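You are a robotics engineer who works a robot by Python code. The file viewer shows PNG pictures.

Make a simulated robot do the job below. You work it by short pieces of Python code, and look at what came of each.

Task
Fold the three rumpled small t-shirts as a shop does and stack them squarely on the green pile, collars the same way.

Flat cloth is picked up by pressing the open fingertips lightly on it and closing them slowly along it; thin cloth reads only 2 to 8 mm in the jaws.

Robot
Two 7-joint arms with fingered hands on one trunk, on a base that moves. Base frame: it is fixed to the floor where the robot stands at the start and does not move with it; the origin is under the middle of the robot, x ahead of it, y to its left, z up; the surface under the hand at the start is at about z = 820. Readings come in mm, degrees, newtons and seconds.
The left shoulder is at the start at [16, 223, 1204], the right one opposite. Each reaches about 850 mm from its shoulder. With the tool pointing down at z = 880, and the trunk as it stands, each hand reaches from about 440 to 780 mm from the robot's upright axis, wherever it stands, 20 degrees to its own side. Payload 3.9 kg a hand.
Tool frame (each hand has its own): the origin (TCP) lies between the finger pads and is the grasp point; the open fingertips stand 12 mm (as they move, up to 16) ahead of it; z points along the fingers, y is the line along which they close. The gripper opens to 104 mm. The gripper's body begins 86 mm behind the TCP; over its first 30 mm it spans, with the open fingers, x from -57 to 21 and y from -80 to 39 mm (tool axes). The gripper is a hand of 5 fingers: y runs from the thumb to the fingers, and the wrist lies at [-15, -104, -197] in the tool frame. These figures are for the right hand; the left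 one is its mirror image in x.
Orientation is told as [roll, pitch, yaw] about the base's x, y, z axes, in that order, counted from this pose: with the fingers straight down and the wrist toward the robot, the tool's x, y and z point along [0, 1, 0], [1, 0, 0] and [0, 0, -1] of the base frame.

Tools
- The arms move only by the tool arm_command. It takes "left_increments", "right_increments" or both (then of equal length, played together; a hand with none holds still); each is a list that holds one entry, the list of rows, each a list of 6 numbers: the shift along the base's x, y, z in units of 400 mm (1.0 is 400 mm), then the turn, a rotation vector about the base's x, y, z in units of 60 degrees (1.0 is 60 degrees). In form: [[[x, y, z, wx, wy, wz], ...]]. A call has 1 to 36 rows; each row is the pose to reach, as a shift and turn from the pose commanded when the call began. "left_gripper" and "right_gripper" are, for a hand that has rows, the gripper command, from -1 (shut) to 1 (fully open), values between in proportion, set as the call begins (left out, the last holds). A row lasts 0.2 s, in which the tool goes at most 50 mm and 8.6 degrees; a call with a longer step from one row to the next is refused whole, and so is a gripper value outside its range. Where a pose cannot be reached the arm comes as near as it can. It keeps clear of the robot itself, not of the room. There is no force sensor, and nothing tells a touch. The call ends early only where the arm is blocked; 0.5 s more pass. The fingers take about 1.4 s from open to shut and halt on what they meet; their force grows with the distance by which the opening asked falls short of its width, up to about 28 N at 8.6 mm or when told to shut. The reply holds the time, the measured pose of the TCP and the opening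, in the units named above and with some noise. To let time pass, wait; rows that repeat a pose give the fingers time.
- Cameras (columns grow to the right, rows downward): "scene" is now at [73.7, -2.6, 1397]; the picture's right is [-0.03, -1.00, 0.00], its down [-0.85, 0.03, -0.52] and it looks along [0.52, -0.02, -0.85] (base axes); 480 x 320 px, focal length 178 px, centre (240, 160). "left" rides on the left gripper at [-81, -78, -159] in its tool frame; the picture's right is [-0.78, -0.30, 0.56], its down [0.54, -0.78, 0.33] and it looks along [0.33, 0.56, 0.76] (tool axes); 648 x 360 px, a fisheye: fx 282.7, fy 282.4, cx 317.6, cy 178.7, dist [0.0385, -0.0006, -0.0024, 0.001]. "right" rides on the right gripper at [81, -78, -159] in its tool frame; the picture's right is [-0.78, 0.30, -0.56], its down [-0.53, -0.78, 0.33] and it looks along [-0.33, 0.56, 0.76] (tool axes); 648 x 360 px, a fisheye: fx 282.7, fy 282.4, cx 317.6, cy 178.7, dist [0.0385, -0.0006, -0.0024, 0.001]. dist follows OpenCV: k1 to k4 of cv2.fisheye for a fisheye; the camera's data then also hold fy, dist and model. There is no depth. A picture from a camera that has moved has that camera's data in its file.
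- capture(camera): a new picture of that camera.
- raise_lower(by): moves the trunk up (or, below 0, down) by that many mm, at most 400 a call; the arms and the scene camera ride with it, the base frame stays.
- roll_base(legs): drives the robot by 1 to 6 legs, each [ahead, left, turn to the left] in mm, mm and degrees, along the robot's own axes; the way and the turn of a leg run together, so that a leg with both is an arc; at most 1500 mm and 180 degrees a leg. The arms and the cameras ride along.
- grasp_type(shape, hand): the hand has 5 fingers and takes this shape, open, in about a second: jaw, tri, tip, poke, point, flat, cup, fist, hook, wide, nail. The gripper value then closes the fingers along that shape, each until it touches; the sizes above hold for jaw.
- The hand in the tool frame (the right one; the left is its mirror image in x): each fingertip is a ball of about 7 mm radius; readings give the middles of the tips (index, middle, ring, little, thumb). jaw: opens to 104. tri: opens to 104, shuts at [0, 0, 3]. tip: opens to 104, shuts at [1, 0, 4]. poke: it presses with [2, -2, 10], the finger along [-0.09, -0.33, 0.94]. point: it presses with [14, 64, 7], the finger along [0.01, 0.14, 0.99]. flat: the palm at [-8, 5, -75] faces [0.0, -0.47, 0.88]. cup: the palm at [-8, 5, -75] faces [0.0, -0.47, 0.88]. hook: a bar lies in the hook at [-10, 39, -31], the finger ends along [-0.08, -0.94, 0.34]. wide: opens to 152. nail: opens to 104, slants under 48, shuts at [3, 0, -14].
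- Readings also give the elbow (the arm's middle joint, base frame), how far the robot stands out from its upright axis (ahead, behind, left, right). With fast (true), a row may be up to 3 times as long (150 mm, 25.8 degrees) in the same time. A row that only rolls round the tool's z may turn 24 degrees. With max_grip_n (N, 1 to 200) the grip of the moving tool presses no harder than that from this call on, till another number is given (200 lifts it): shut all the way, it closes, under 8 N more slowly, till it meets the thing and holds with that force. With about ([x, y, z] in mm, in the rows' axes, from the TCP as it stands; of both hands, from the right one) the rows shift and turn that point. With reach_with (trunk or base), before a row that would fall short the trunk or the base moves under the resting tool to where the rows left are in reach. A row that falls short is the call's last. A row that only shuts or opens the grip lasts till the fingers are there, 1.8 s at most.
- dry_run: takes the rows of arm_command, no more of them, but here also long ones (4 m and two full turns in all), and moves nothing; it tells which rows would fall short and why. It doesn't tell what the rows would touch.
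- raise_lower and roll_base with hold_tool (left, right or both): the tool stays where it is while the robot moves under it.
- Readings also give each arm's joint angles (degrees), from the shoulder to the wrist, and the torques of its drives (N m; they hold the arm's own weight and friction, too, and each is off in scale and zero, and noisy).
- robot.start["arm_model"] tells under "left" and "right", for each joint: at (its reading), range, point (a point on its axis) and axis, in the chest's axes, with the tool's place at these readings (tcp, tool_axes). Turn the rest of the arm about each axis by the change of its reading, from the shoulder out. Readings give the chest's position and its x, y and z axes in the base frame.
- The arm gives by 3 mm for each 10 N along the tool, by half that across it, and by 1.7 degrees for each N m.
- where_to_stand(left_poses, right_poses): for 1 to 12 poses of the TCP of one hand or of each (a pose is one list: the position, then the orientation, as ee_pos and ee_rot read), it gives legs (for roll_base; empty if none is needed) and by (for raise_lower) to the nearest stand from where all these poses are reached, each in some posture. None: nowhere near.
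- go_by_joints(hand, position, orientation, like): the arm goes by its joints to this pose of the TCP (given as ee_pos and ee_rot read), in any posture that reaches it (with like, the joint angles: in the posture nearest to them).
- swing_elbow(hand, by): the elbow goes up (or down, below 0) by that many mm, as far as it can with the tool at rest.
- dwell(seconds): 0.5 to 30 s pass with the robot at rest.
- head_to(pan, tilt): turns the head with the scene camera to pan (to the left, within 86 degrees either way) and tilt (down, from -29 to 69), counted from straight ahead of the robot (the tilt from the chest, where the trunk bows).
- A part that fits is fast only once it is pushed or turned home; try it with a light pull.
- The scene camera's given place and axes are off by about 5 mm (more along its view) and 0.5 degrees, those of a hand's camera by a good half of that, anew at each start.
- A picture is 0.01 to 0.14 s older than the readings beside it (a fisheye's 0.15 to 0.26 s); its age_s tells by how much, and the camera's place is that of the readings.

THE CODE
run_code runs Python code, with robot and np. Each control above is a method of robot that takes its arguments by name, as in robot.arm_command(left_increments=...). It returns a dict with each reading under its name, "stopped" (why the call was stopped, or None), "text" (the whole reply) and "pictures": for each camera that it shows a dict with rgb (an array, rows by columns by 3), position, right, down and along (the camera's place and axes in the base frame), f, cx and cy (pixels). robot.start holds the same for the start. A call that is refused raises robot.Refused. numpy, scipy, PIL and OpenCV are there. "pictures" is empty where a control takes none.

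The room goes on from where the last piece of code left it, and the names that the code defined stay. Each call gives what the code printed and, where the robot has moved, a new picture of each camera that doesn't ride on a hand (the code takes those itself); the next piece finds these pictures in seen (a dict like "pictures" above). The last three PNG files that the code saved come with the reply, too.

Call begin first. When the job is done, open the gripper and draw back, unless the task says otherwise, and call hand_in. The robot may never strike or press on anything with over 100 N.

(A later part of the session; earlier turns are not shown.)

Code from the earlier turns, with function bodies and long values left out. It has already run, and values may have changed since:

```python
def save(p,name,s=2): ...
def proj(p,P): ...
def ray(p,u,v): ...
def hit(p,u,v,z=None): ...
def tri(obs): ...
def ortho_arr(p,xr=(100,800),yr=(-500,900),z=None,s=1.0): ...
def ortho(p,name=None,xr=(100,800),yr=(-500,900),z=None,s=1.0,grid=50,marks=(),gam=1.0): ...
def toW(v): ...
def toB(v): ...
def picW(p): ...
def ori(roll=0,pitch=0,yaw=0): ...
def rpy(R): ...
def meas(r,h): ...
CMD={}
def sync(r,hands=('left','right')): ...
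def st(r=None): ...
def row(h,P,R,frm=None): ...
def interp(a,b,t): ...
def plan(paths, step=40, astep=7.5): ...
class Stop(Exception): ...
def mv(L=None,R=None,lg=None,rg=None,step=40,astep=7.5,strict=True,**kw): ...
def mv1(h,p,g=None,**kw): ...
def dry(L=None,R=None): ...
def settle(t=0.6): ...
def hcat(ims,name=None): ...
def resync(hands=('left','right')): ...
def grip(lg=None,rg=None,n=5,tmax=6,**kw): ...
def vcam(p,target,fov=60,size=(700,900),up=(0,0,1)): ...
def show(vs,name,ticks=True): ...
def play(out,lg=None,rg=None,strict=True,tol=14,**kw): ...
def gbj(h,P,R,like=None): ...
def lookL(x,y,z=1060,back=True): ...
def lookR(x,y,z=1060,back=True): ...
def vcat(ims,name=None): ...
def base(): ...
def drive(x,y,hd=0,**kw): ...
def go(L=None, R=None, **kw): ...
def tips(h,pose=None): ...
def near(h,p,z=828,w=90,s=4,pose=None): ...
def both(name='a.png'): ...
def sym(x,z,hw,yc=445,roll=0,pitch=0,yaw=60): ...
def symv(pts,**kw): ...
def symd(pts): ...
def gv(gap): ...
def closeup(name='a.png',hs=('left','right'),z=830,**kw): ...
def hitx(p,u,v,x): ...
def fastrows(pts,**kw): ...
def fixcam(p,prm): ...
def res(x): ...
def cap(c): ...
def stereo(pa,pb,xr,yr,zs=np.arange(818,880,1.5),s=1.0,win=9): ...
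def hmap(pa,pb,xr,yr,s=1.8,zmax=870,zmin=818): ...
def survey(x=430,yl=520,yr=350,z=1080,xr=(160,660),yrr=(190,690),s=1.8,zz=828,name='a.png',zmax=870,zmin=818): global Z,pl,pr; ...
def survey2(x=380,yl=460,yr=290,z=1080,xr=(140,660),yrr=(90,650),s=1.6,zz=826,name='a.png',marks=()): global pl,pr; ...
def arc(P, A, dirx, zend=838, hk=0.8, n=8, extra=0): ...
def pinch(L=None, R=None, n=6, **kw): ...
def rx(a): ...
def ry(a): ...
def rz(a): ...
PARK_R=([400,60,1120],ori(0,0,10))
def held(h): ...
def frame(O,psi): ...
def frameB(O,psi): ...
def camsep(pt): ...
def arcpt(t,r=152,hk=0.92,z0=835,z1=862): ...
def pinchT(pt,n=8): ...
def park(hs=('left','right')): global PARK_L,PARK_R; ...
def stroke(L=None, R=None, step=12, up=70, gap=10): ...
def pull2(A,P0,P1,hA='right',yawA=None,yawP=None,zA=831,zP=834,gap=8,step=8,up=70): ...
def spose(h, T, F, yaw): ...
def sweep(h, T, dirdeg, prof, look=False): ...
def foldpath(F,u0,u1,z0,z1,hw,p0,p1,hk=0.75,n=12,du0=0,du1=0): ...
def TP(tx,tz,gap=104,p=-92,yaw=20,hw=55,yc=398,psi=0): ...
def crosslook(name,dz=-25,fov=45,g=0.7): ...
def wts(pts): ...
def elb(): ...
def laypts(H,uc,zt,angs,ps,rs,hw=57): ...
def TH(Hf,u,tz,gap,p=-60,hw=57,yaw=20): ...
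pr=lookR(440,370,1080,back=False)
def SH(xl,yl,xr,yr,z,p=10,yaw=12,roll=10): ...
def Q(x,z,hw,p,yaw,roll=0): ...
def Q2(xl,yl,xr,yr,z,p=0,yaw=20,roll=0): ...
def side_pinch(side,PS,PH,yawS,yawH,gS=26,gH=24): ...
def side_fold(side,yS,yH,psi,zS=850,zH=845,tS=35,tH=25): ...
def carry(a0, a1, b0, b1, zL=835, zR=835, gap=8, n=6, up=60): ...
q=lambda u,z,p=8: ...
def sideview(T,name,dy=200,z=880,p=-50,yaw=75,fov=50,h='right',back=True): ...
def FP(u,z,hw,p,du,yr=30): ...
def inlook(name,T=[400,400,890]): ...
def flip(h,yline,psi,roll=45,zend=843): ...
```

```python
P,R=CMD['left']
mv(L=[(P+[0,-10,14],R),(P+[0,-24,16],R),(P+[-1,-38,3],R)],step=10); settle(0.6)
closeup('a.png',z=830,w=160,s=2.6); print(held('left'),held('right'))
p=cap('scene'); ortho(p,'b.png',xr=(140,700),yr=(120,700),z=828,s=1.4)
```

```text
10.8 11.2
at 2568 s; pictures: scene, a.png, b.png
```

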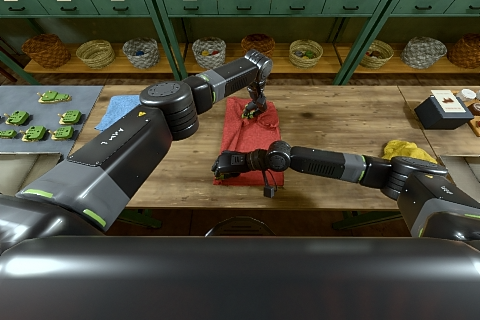

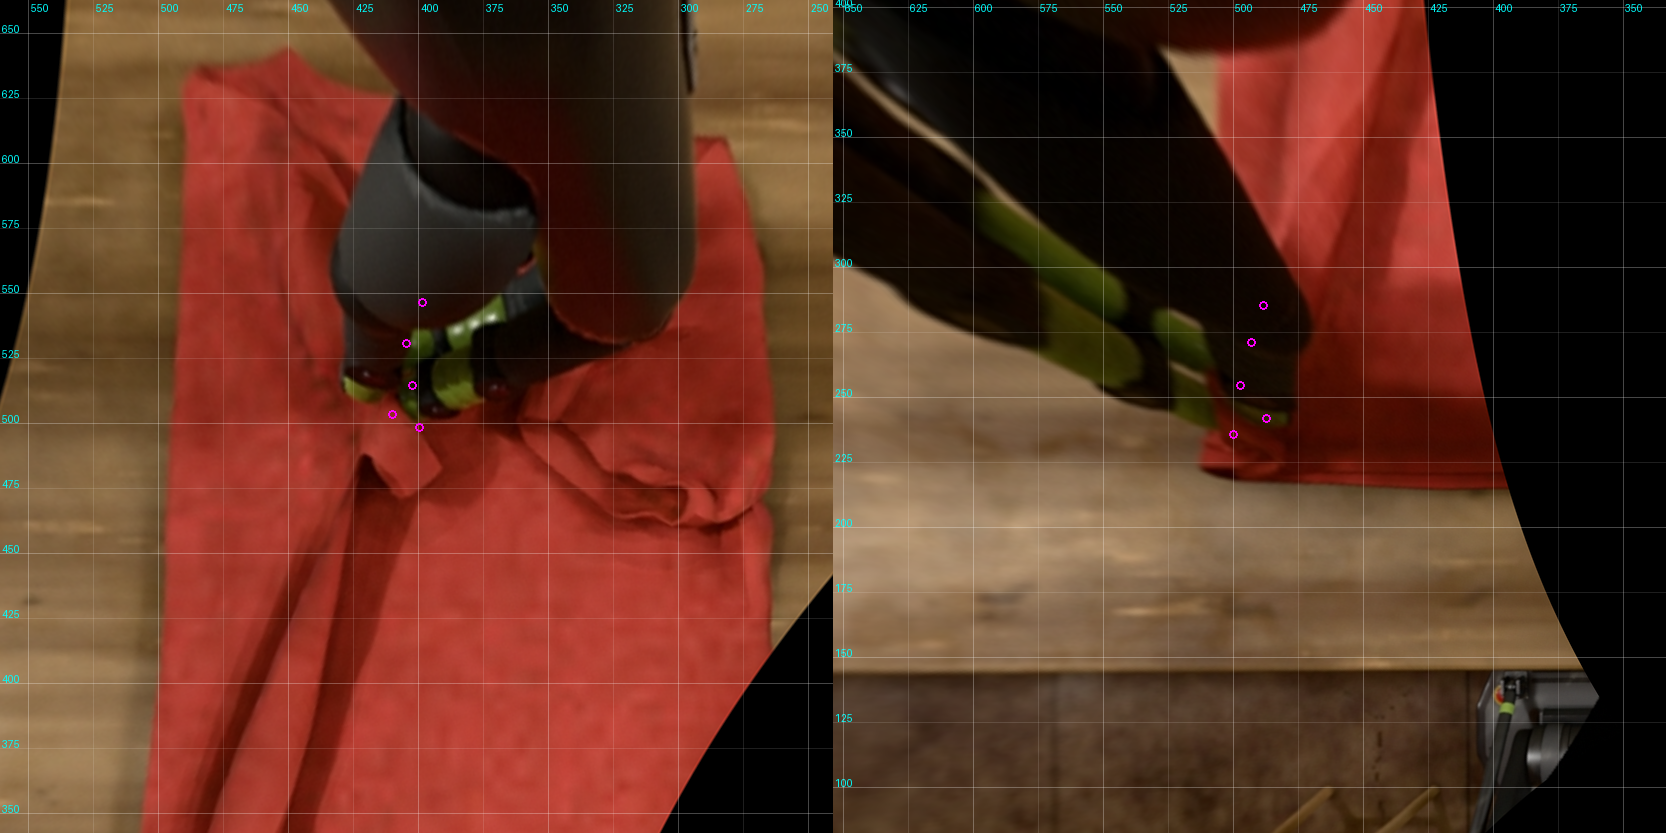

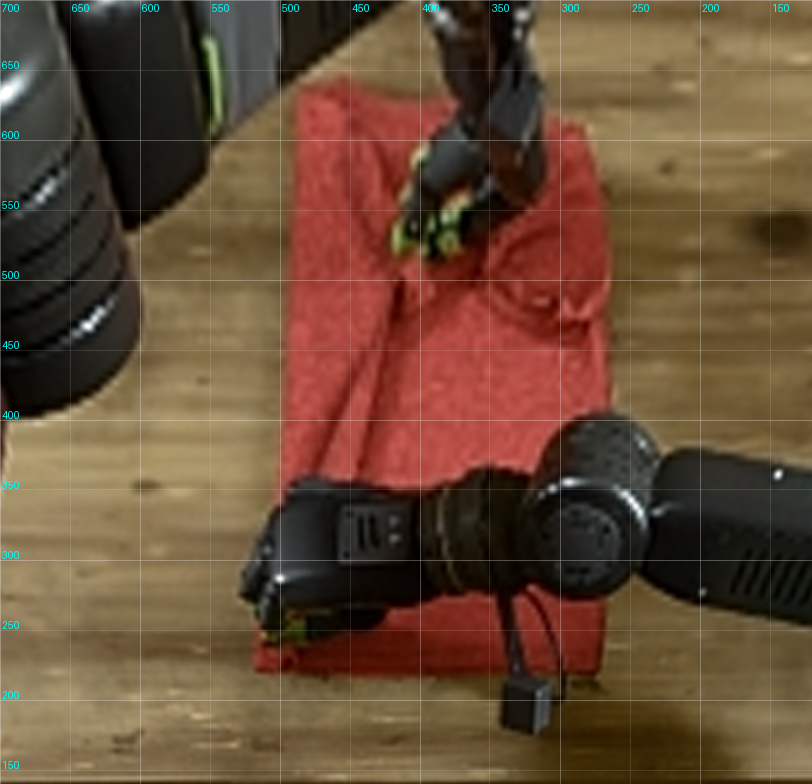

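```python
PL,RL=CMD['left']; PR,RR=CMD['right']
mv(L=(PL+[0,0,-3],rx(-12)@RL),R=(PR+[0,-8,0],rx(-8)@RR),step=8)
grip(gv(30),gv(28))
mv(L=(CMD['left'][0]+[0,-14,25],None),R=(CMD['right'][0]+[0,-14,25],None),step=8)
mv(L=(CMD['left'][0]+[0,-6,70],None),R=(CMD['right'][0]+[0,-6,70],None),step=20)
mv(R=([330,330,1000],ori(0,0,50)))
survey(430,520,330,xr=(170,690),yrr=(200,620),s=1.9)
```

```text
gaps 30.8 28.2 t 2571.1
at 2586 s; pictures: scene, a.png
```

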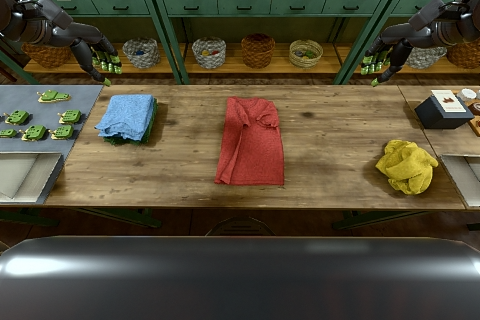

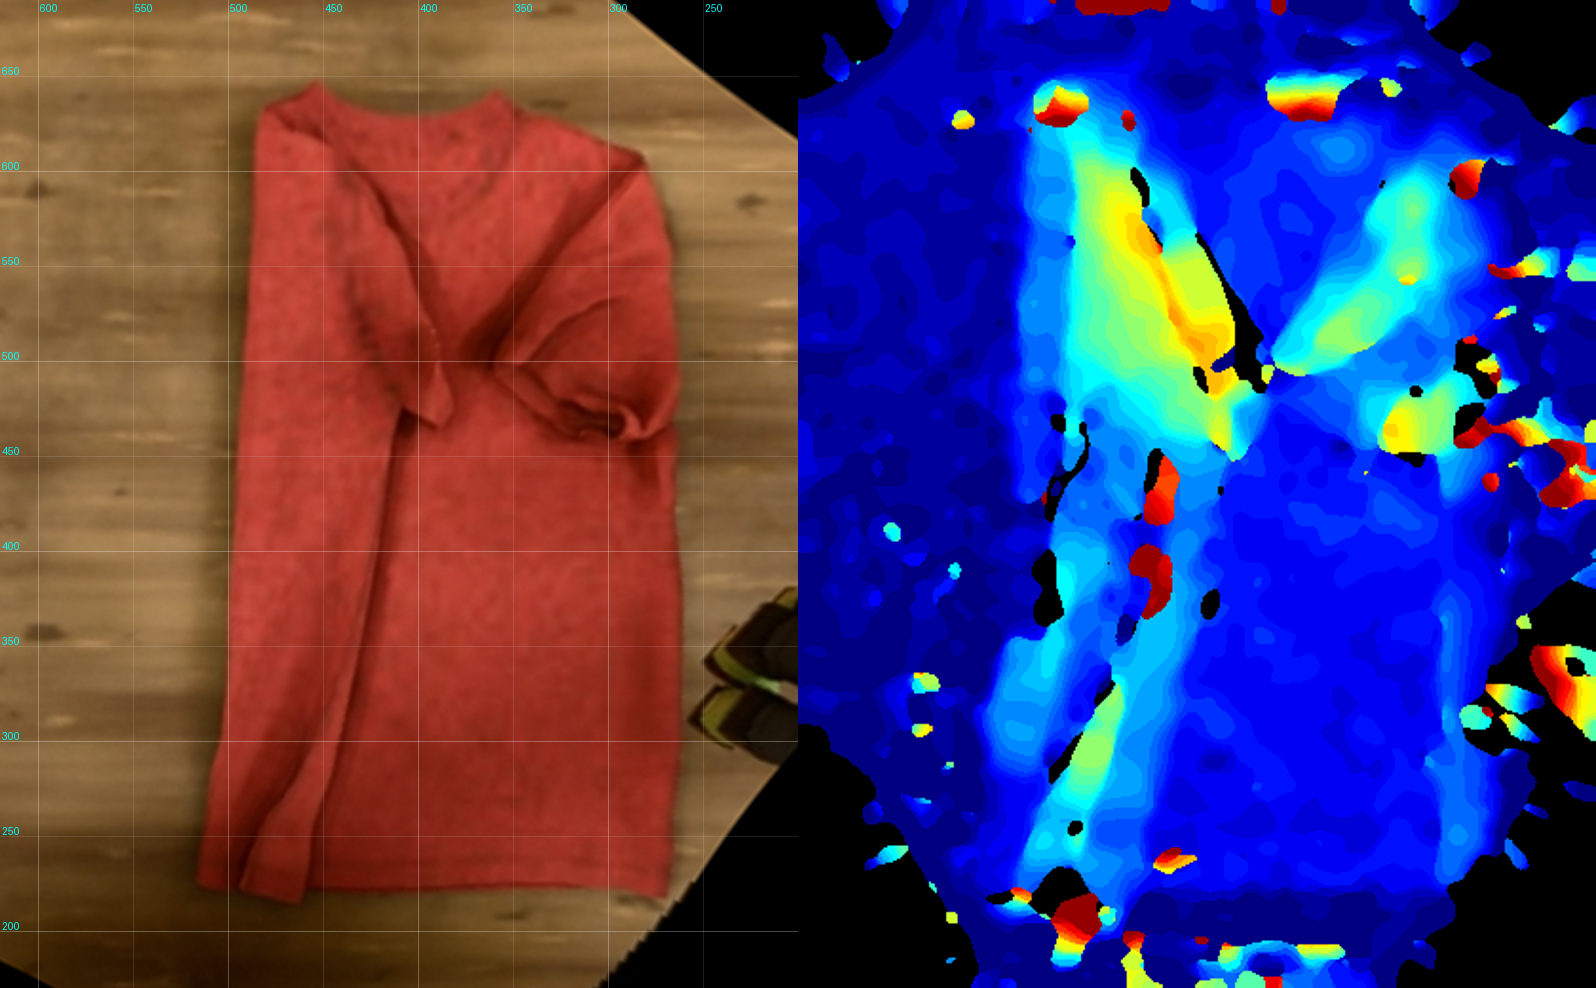

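```python
(P,R),g=spose('left',np.array([245,505,833.]),[245,470,836],-92); print(P,rpy(R),g)
print(dry(L=[(P+[0,0,80],R),(P,R)])['text'][:300])
(P,R),g=spose('left',np.array([245,505,833.]),[245,400,836],-92); print(P,rpy(R),g)
print(dry(L=[(P+[0,0,80],R),(P,R)])['text'][:300])
ortho(pr,'a.png',xr=(170,690),yr=(200,620),z=828,s=1.9)
```

```text
[245.         487.75620342 837.48903995] [  0.          -4.89909245 -90.        ] 20.128336140500593
every row is in reach
left fingertips at the last pose, as now bent (base frame): [[202.0, 484.0, 836.0], [219.0, 484.0, 836.0], [235.0, 487.0, 840.0], [250.0, 487.0, 852.0], [204.0, 529.0, 833.0]]
[245.         452.58567932 837.49877626] [  0.          -1.63657704 -90.        ] 90.04284840006957
every row is in reach
left fingertips at the last pose, as now bent (base frame): [[205.0, 449.0, 835.0], [222.0, 449.0, 835.0], [238.0, 452.0, 839.0], [253.0, 451.0, 851.0], [207.0, 494.0, 835.0]]
at 2586 s; pictures: scene, a.png
```

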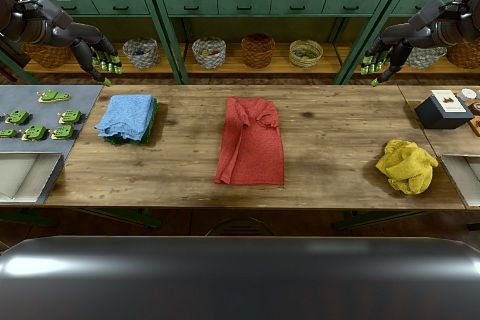

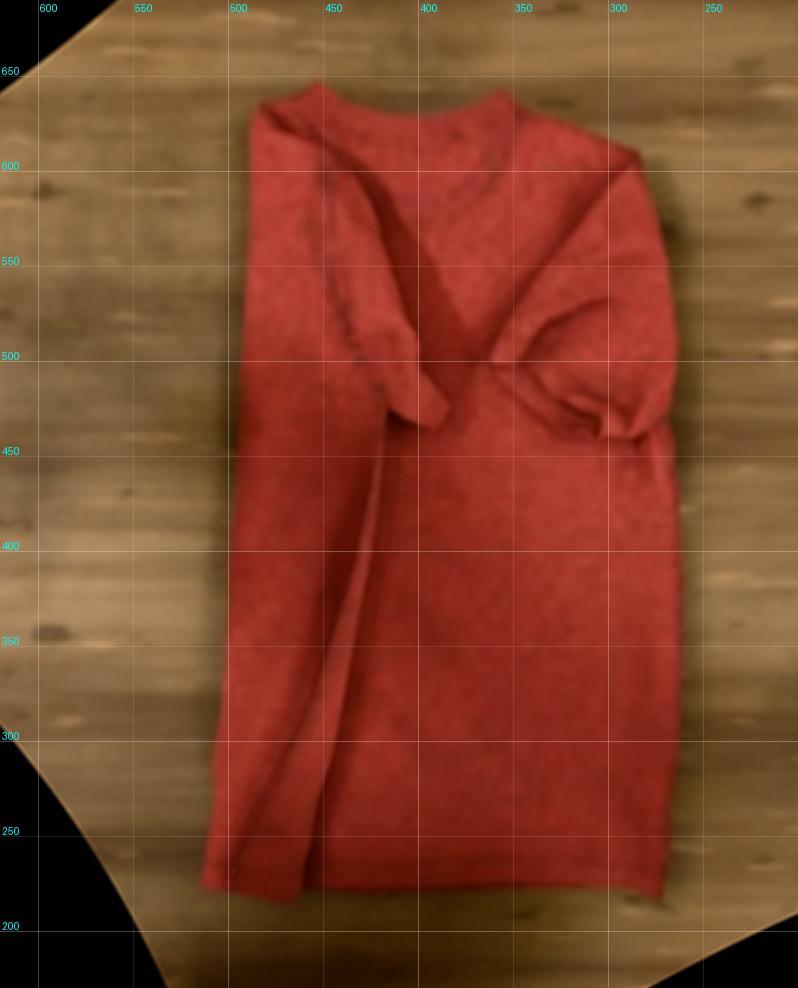

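```python
mv(R=([330,330,1000],ori(0,0,50)))
pull2([350,487],[240,492],[234,405],hA='left',yawA=-75,yawP=85,zA=834,zP=841,gap=4)
mv(R=([330,330,1000],ori(0,0,50)))
survey(430,520,330,xr=(170,690),yrr=(200,620),s=1.9)
```

```text
camsep 156
at 2612 s; pictures: scene, a.png
```

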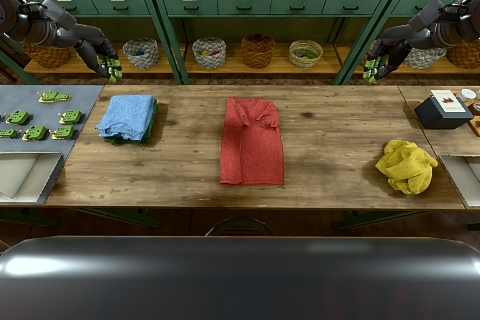

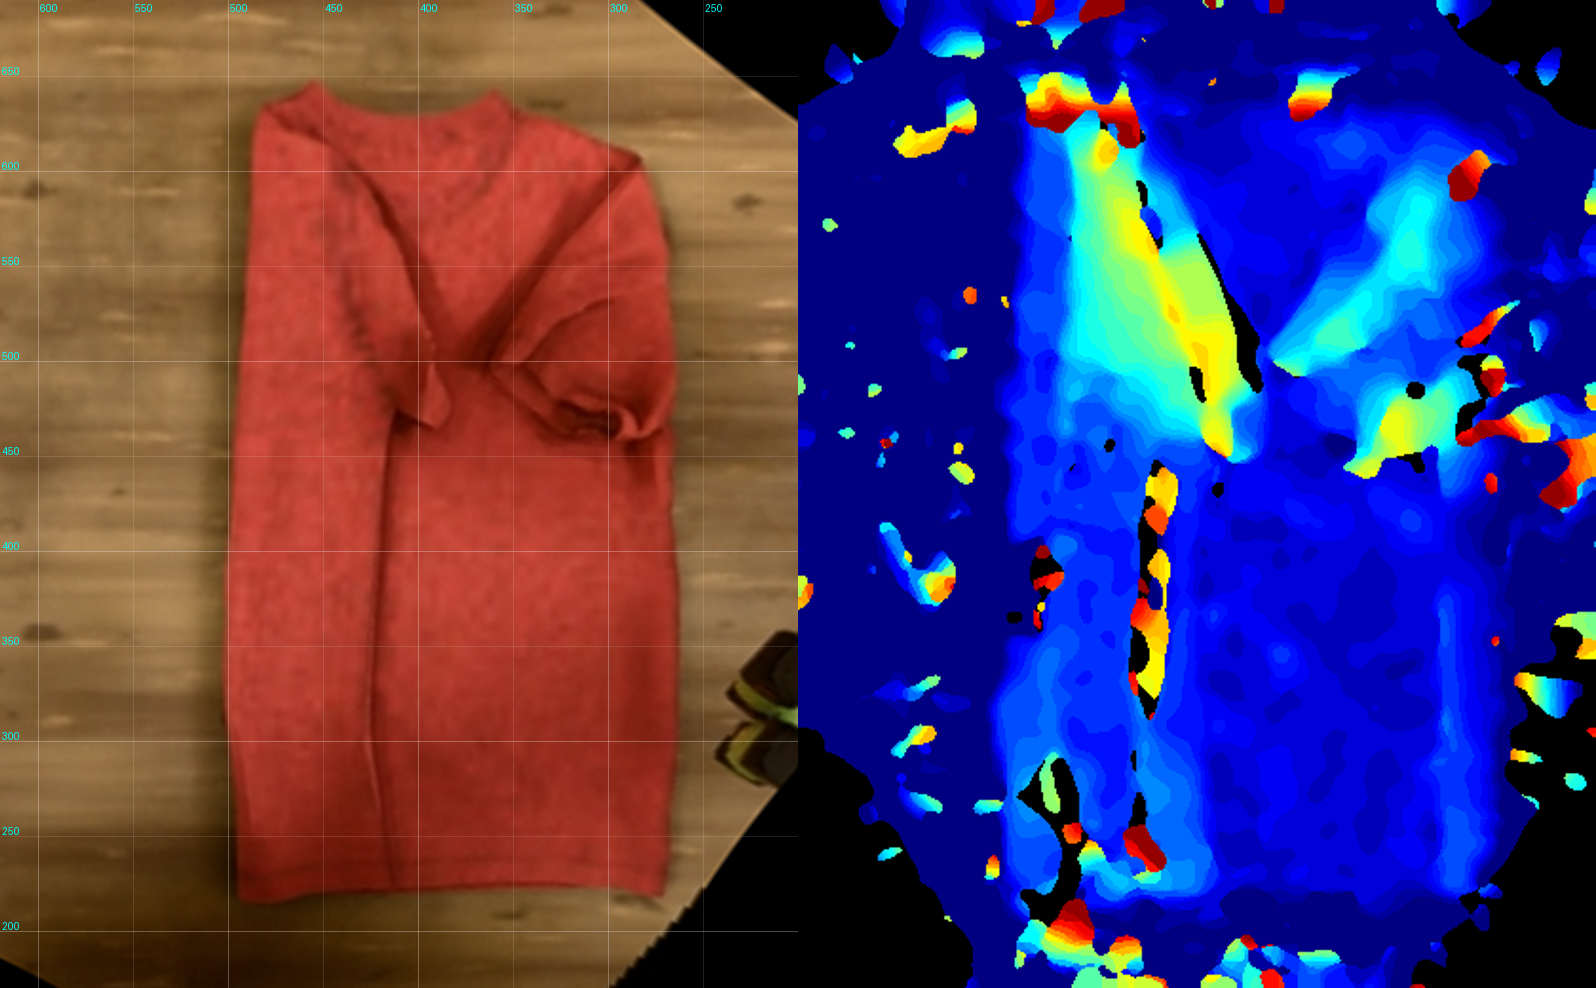

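```python
mv(R=([330,330,1000],ori(0,0,50)))
pull2([360,470],[236,432],[238,458],hA='left',yawA=-75,yawP=85,zA=834,zP=839,gap=4)
mv(R=([330,330,1000],ori(0,0,50)))
survey2(430,520,330,xr=(170,690),yrr=(200,620),s=1.9,zz=828)
```

```text
camsep 198
at 2635 s; pictures: scene, a.png
```

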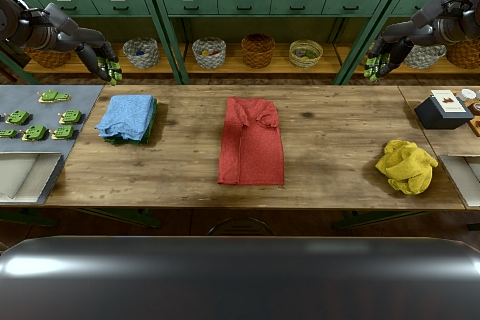

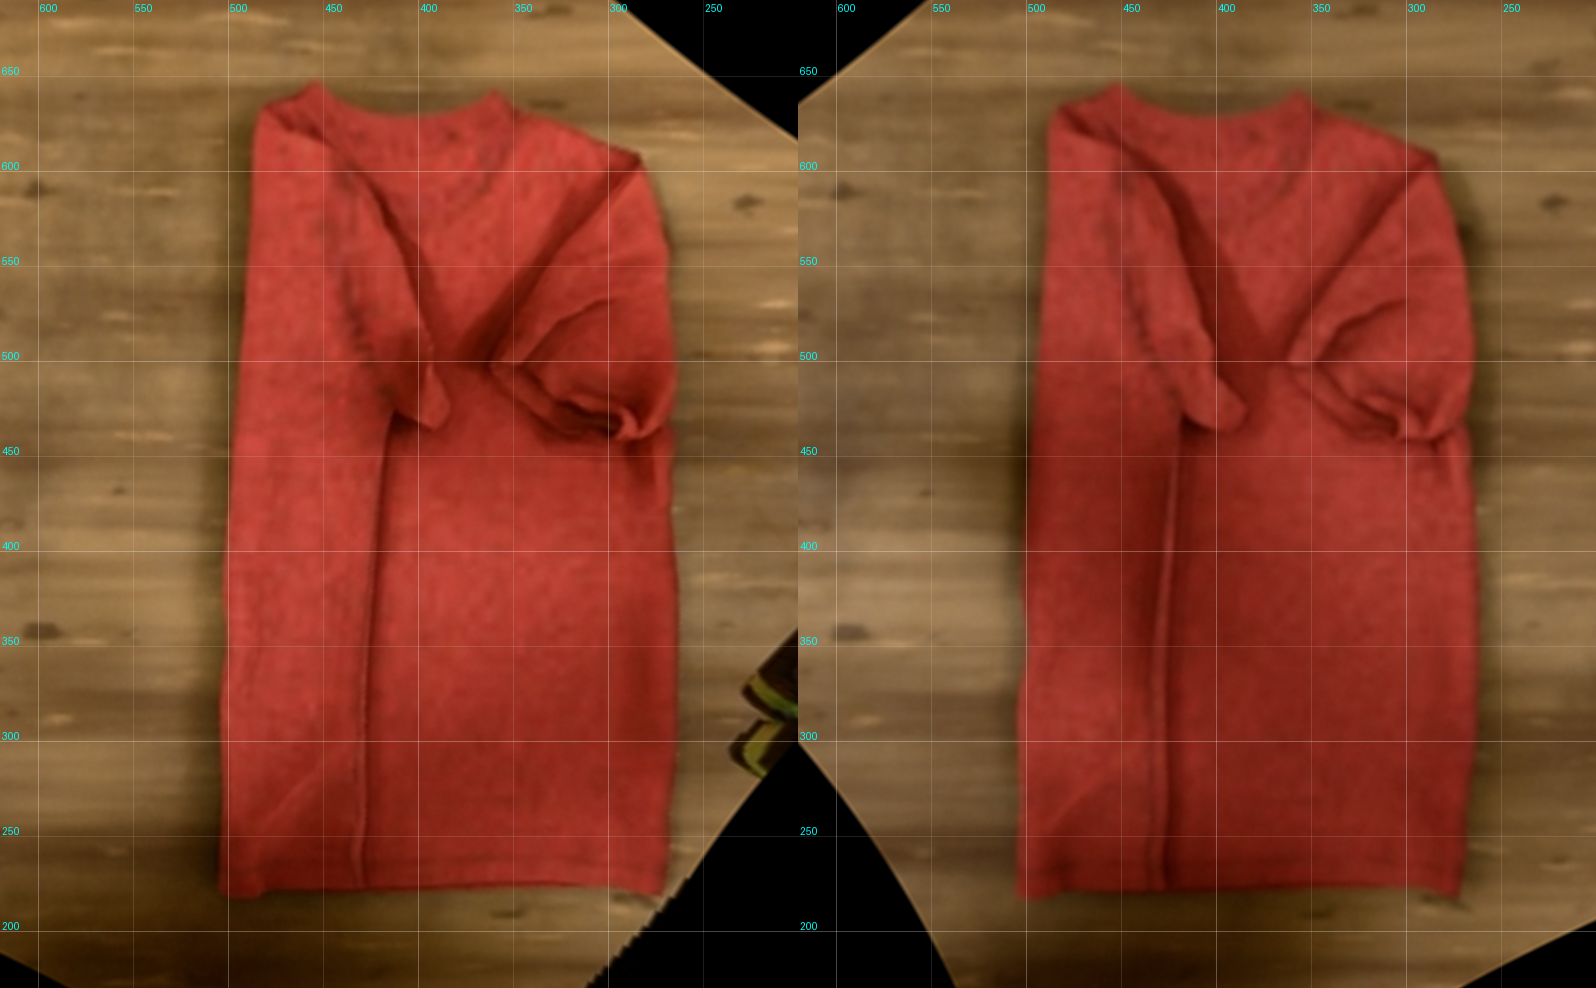

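```python
side_pinch('R',[510,284],[240,298],82,-88,gS=32,gH=30)
```

```text
gaps 6.2 0.1 t 2647.8
10.1 13.9
left [237.  308.3 848.2] [  0.1   0.  -88. ] gap 6.0 err [-2.8  0.3  1.7] q [62.9, 16.2, -96.1, 107.0, 56.2, -48.4, 6.7] elb [ 245.  713. 1079.]
right [510.7 294.7 845.1] [ 0.1  0.3 82. ] gap 0.1 err [-0.4  0.8 -1.4] q [61.0, 25.7, -66.3, 56.4, 95.6, -64.2, -64.4] elb [ 234.   69. 1089.]
base [-49. 422.] 0.2 chest [ -72.  416. 1231.] t 2649.5 stopped None
at 2650 s; pictures: scene, b.png, a.png
```

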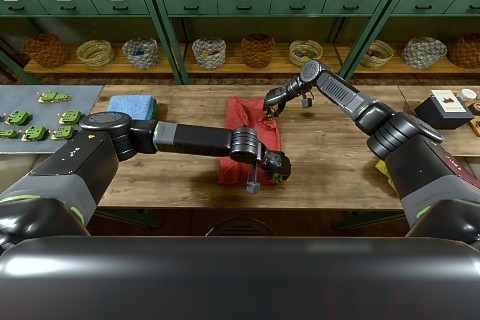

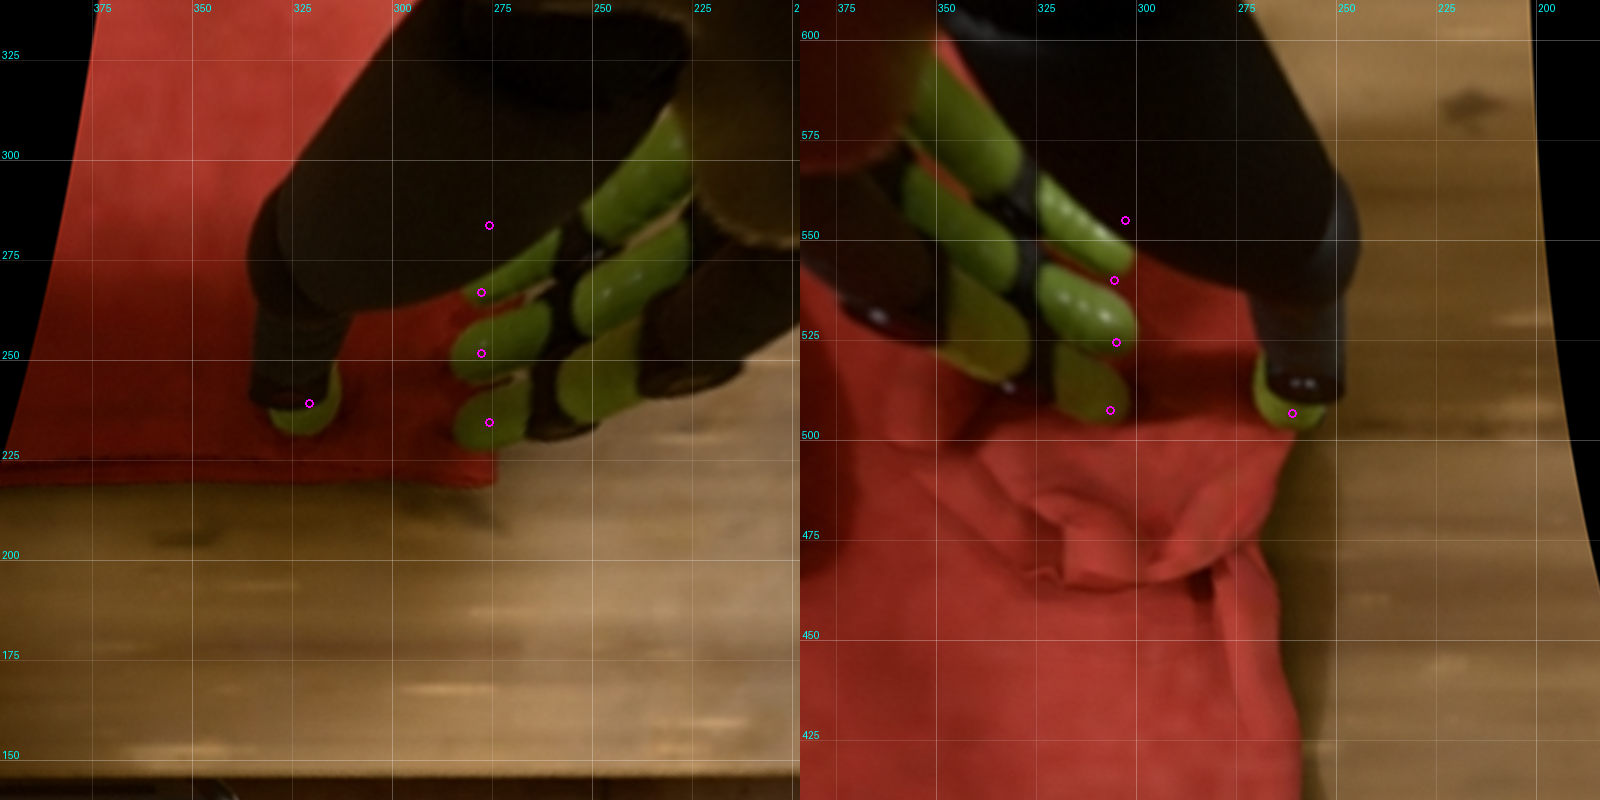

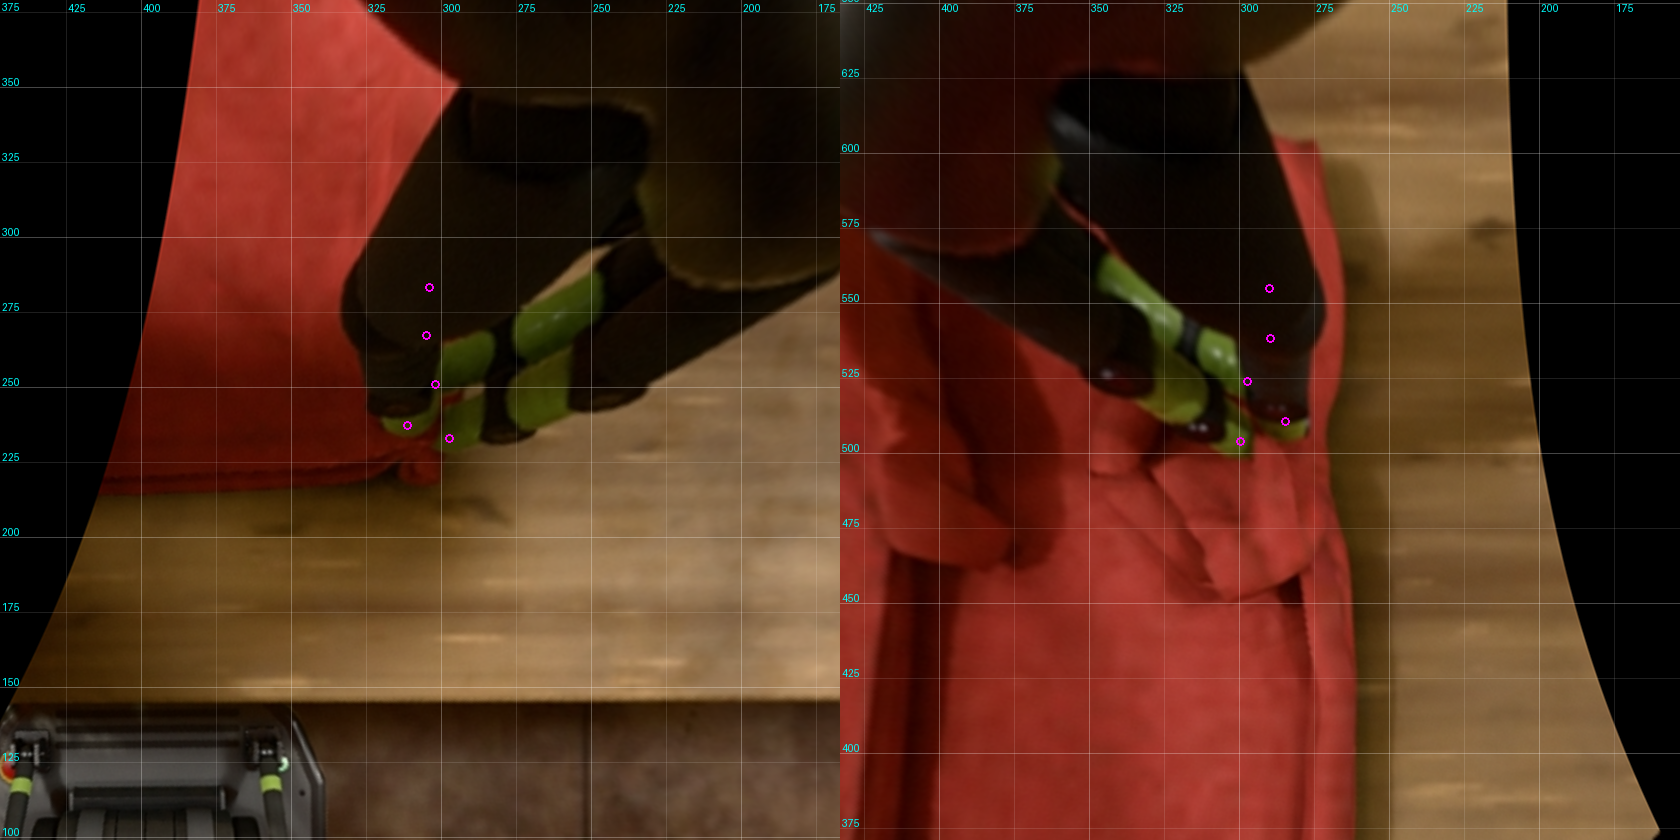

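```python
side_fold('R',336,334,-2.7,zS=856)
```

```text
[515. 378. 856.] [242. 360. 845.] every row is in reach
left fingertips at the last pose, as now bent (base frame): [[206.0, 366.0, 847.0], [223.0, 371.0, 846.0], [239.0, 377.0, 848.0], [254.0, 
11.1 12.4
at 2654 s; pictures: scene, a.png, b.png
```

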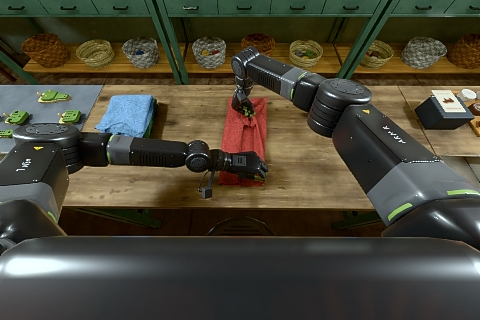

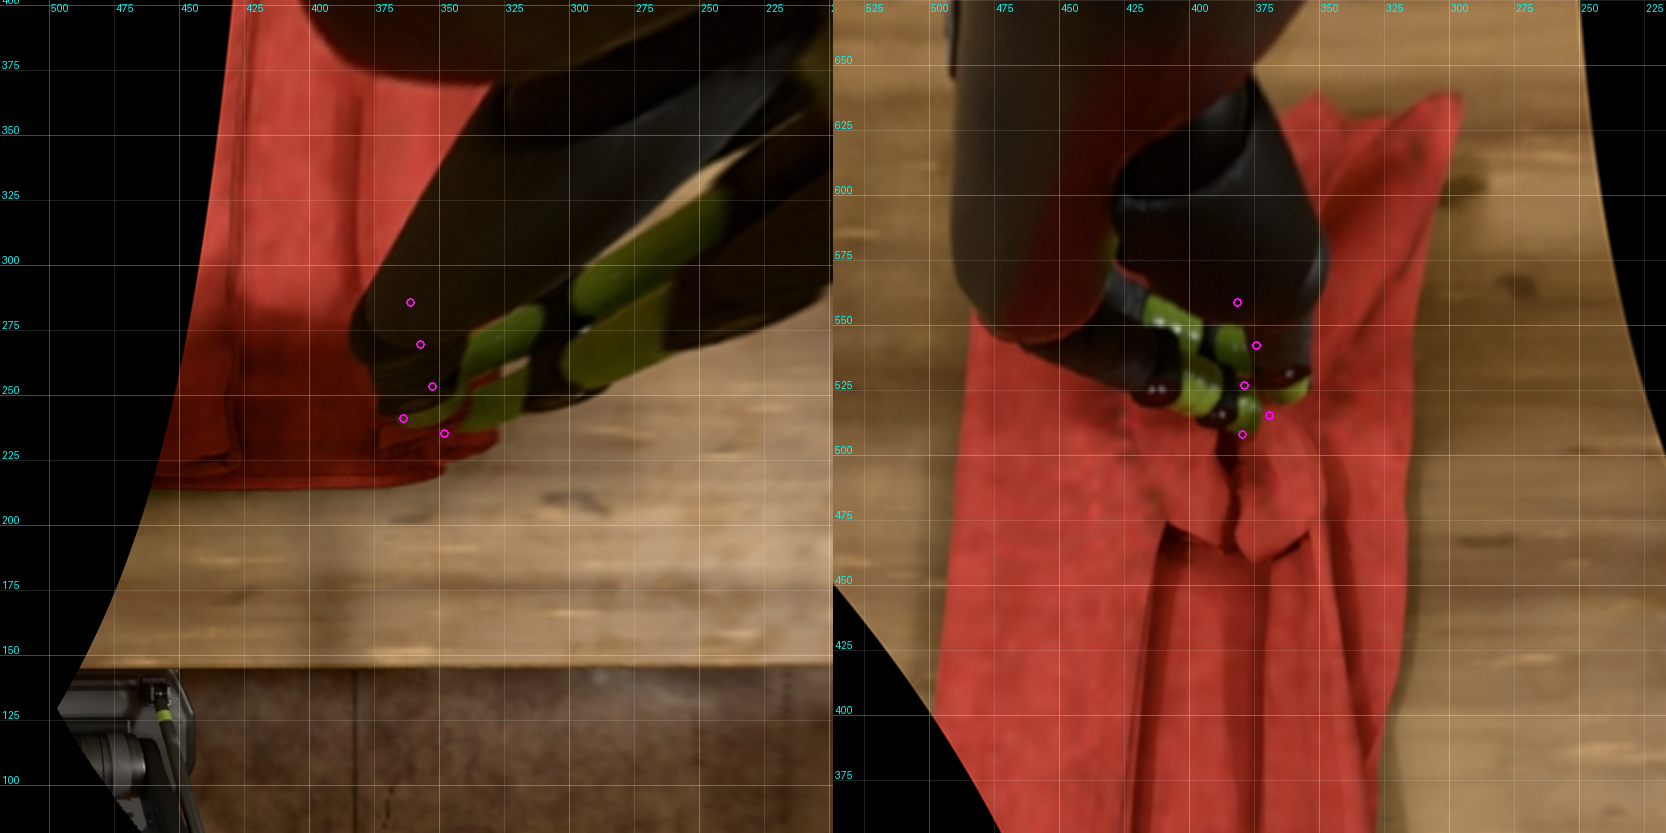

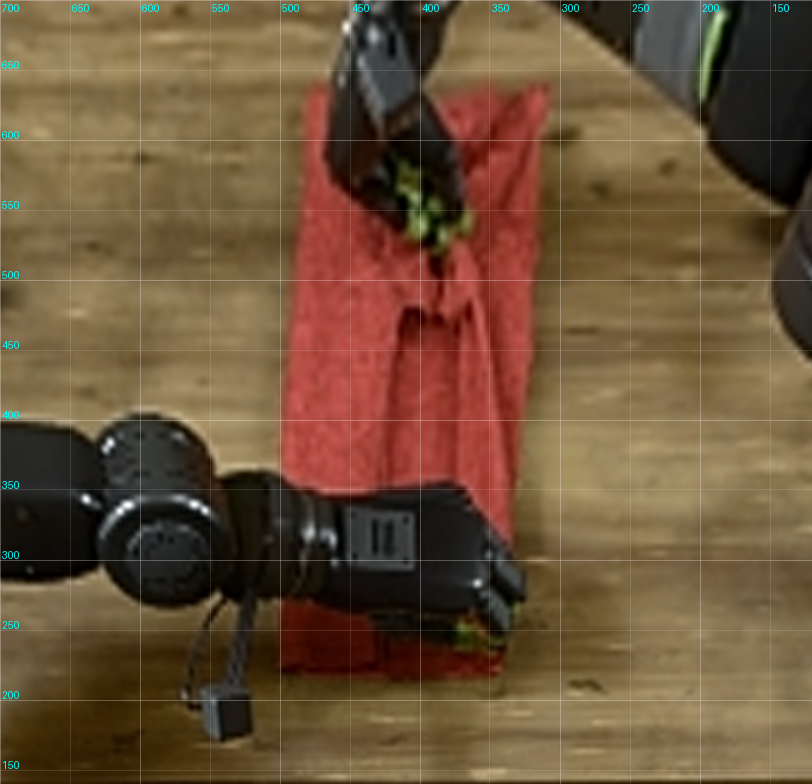

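```python
P,R=CMD['right']
mv(R=[(P+[0,8,10],R),(P+[-1,16,10],R),(P+[-2,24,3],R)],step=10); settle(0.6)
closeup('a.png',z=830,w=160,s=2.6); print(held('left'),held('right'))
p=cap('scene'); ortho(p,'b.png',xr=(140,700),yr=(120,700),z=828,s=1.4)
```

```text
11.1 12.4
at 2659 s; pictures: scene, a.png, b.png
```

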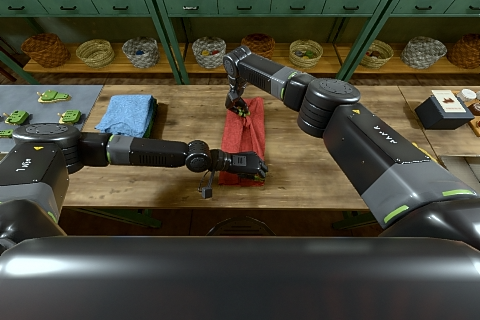

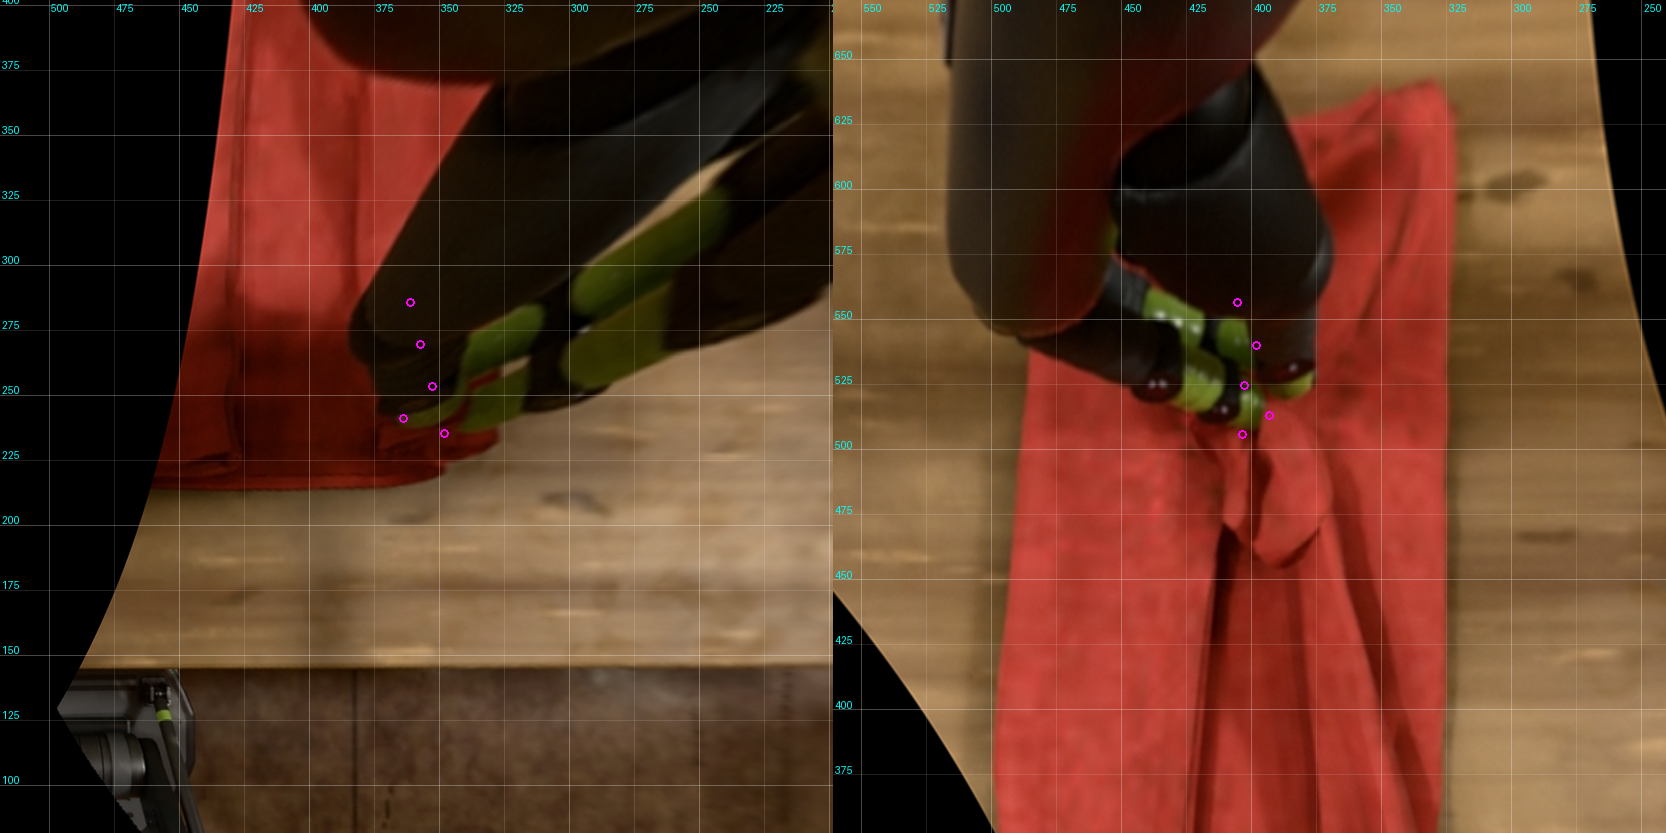

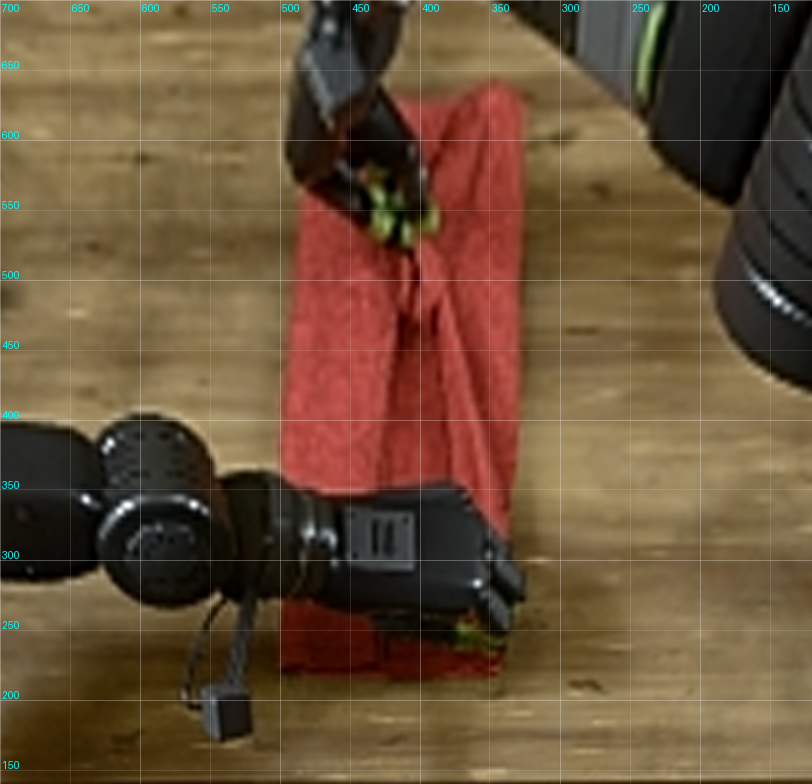

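```python
PL,RL=CMD['left']; PR,RR=CMD['right']
mv(L=(PL+[0,4,0],rx(8)@RL),R=(PR+[0,-2,-3],rx(12)@RR),step=8)
grip(gv(28),gv(30))
mv(L=(CMD['left'][0]+[0,14,25],None),R=(CMD['right'][0]+[0,8,28],None),step=8)
mv(L=(CMD['left'][0]+[0,6,70],None),R=(CMD['right'][0]+[0,0,70],None),step=20)
mv(L=([330,510,1000],ori(0,0,-50))); mv(R=PARK_R)
survey(430,520,330,xr=(170,690),yrr=(200,620),s=1.9)
ortho(pr,'b.png',xr=(170,690),yr=(200,620),z=828,s=1.9)
```

```text
gaps 28.2 32.2 t 2664.5
at 2681 s; pictures: scene, a.png, b.png
```

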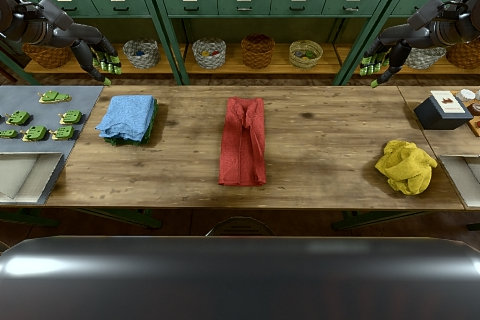

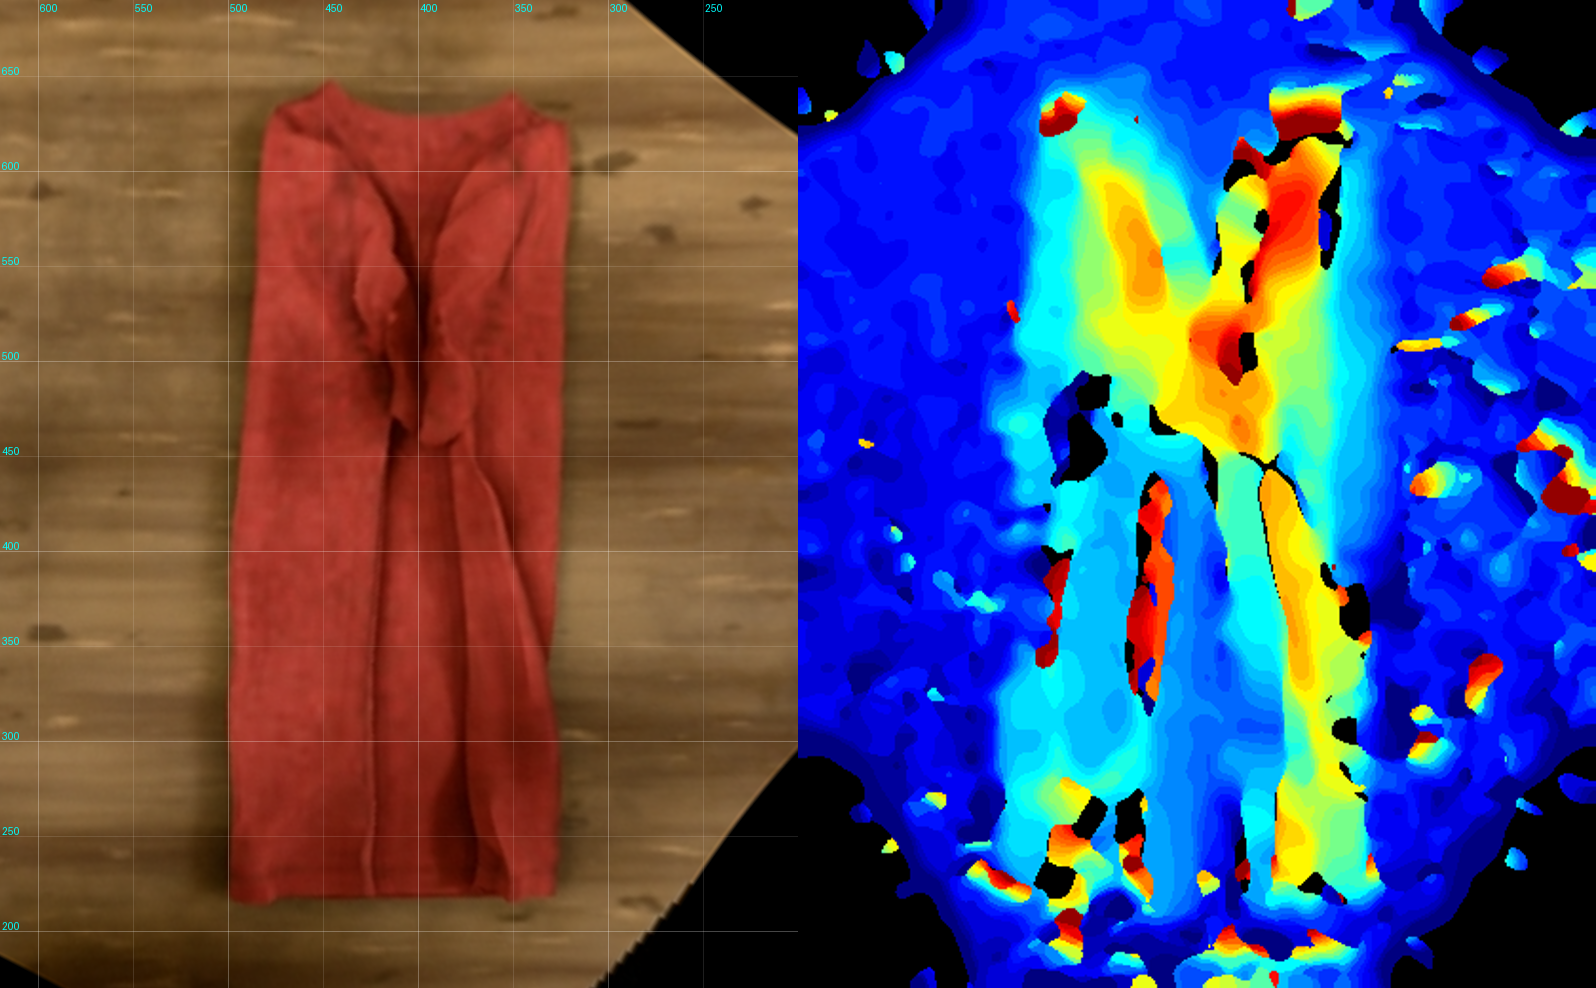

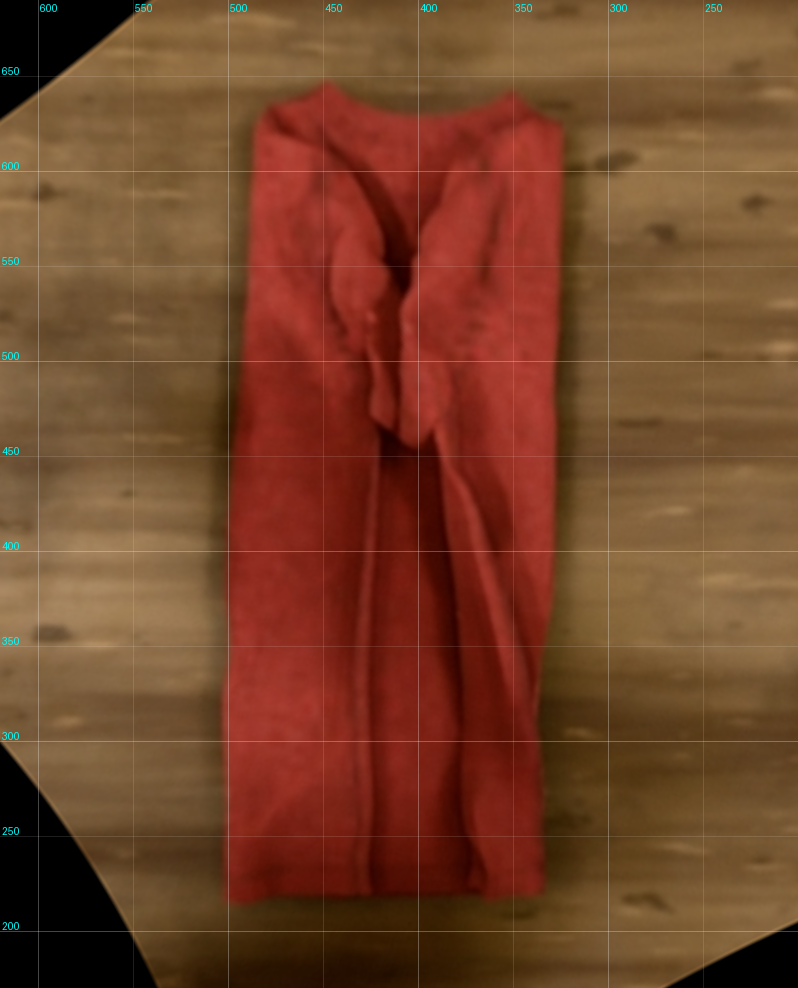

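```python
mv(L=([330,510,1000],ori(0,0,-50)))
pull2([415,340],[262,328],[266,425],hA='right',yawA=75,yawP=-85,zA=834,zP=845,gap=4)
mv(L=([330,510,1000],ori(0,0,-50))); mv(R=PARK_R)
survey(430,520,330,xr=(170,690),yrr=(200,620),s=1.9)
ortho(pr,'b.png',xr=(170,690),yr=(200,620),z=828,s=1.9)
```

```text
camsep 182
at 2709 s; pictures: scene, a.png, b.png
```

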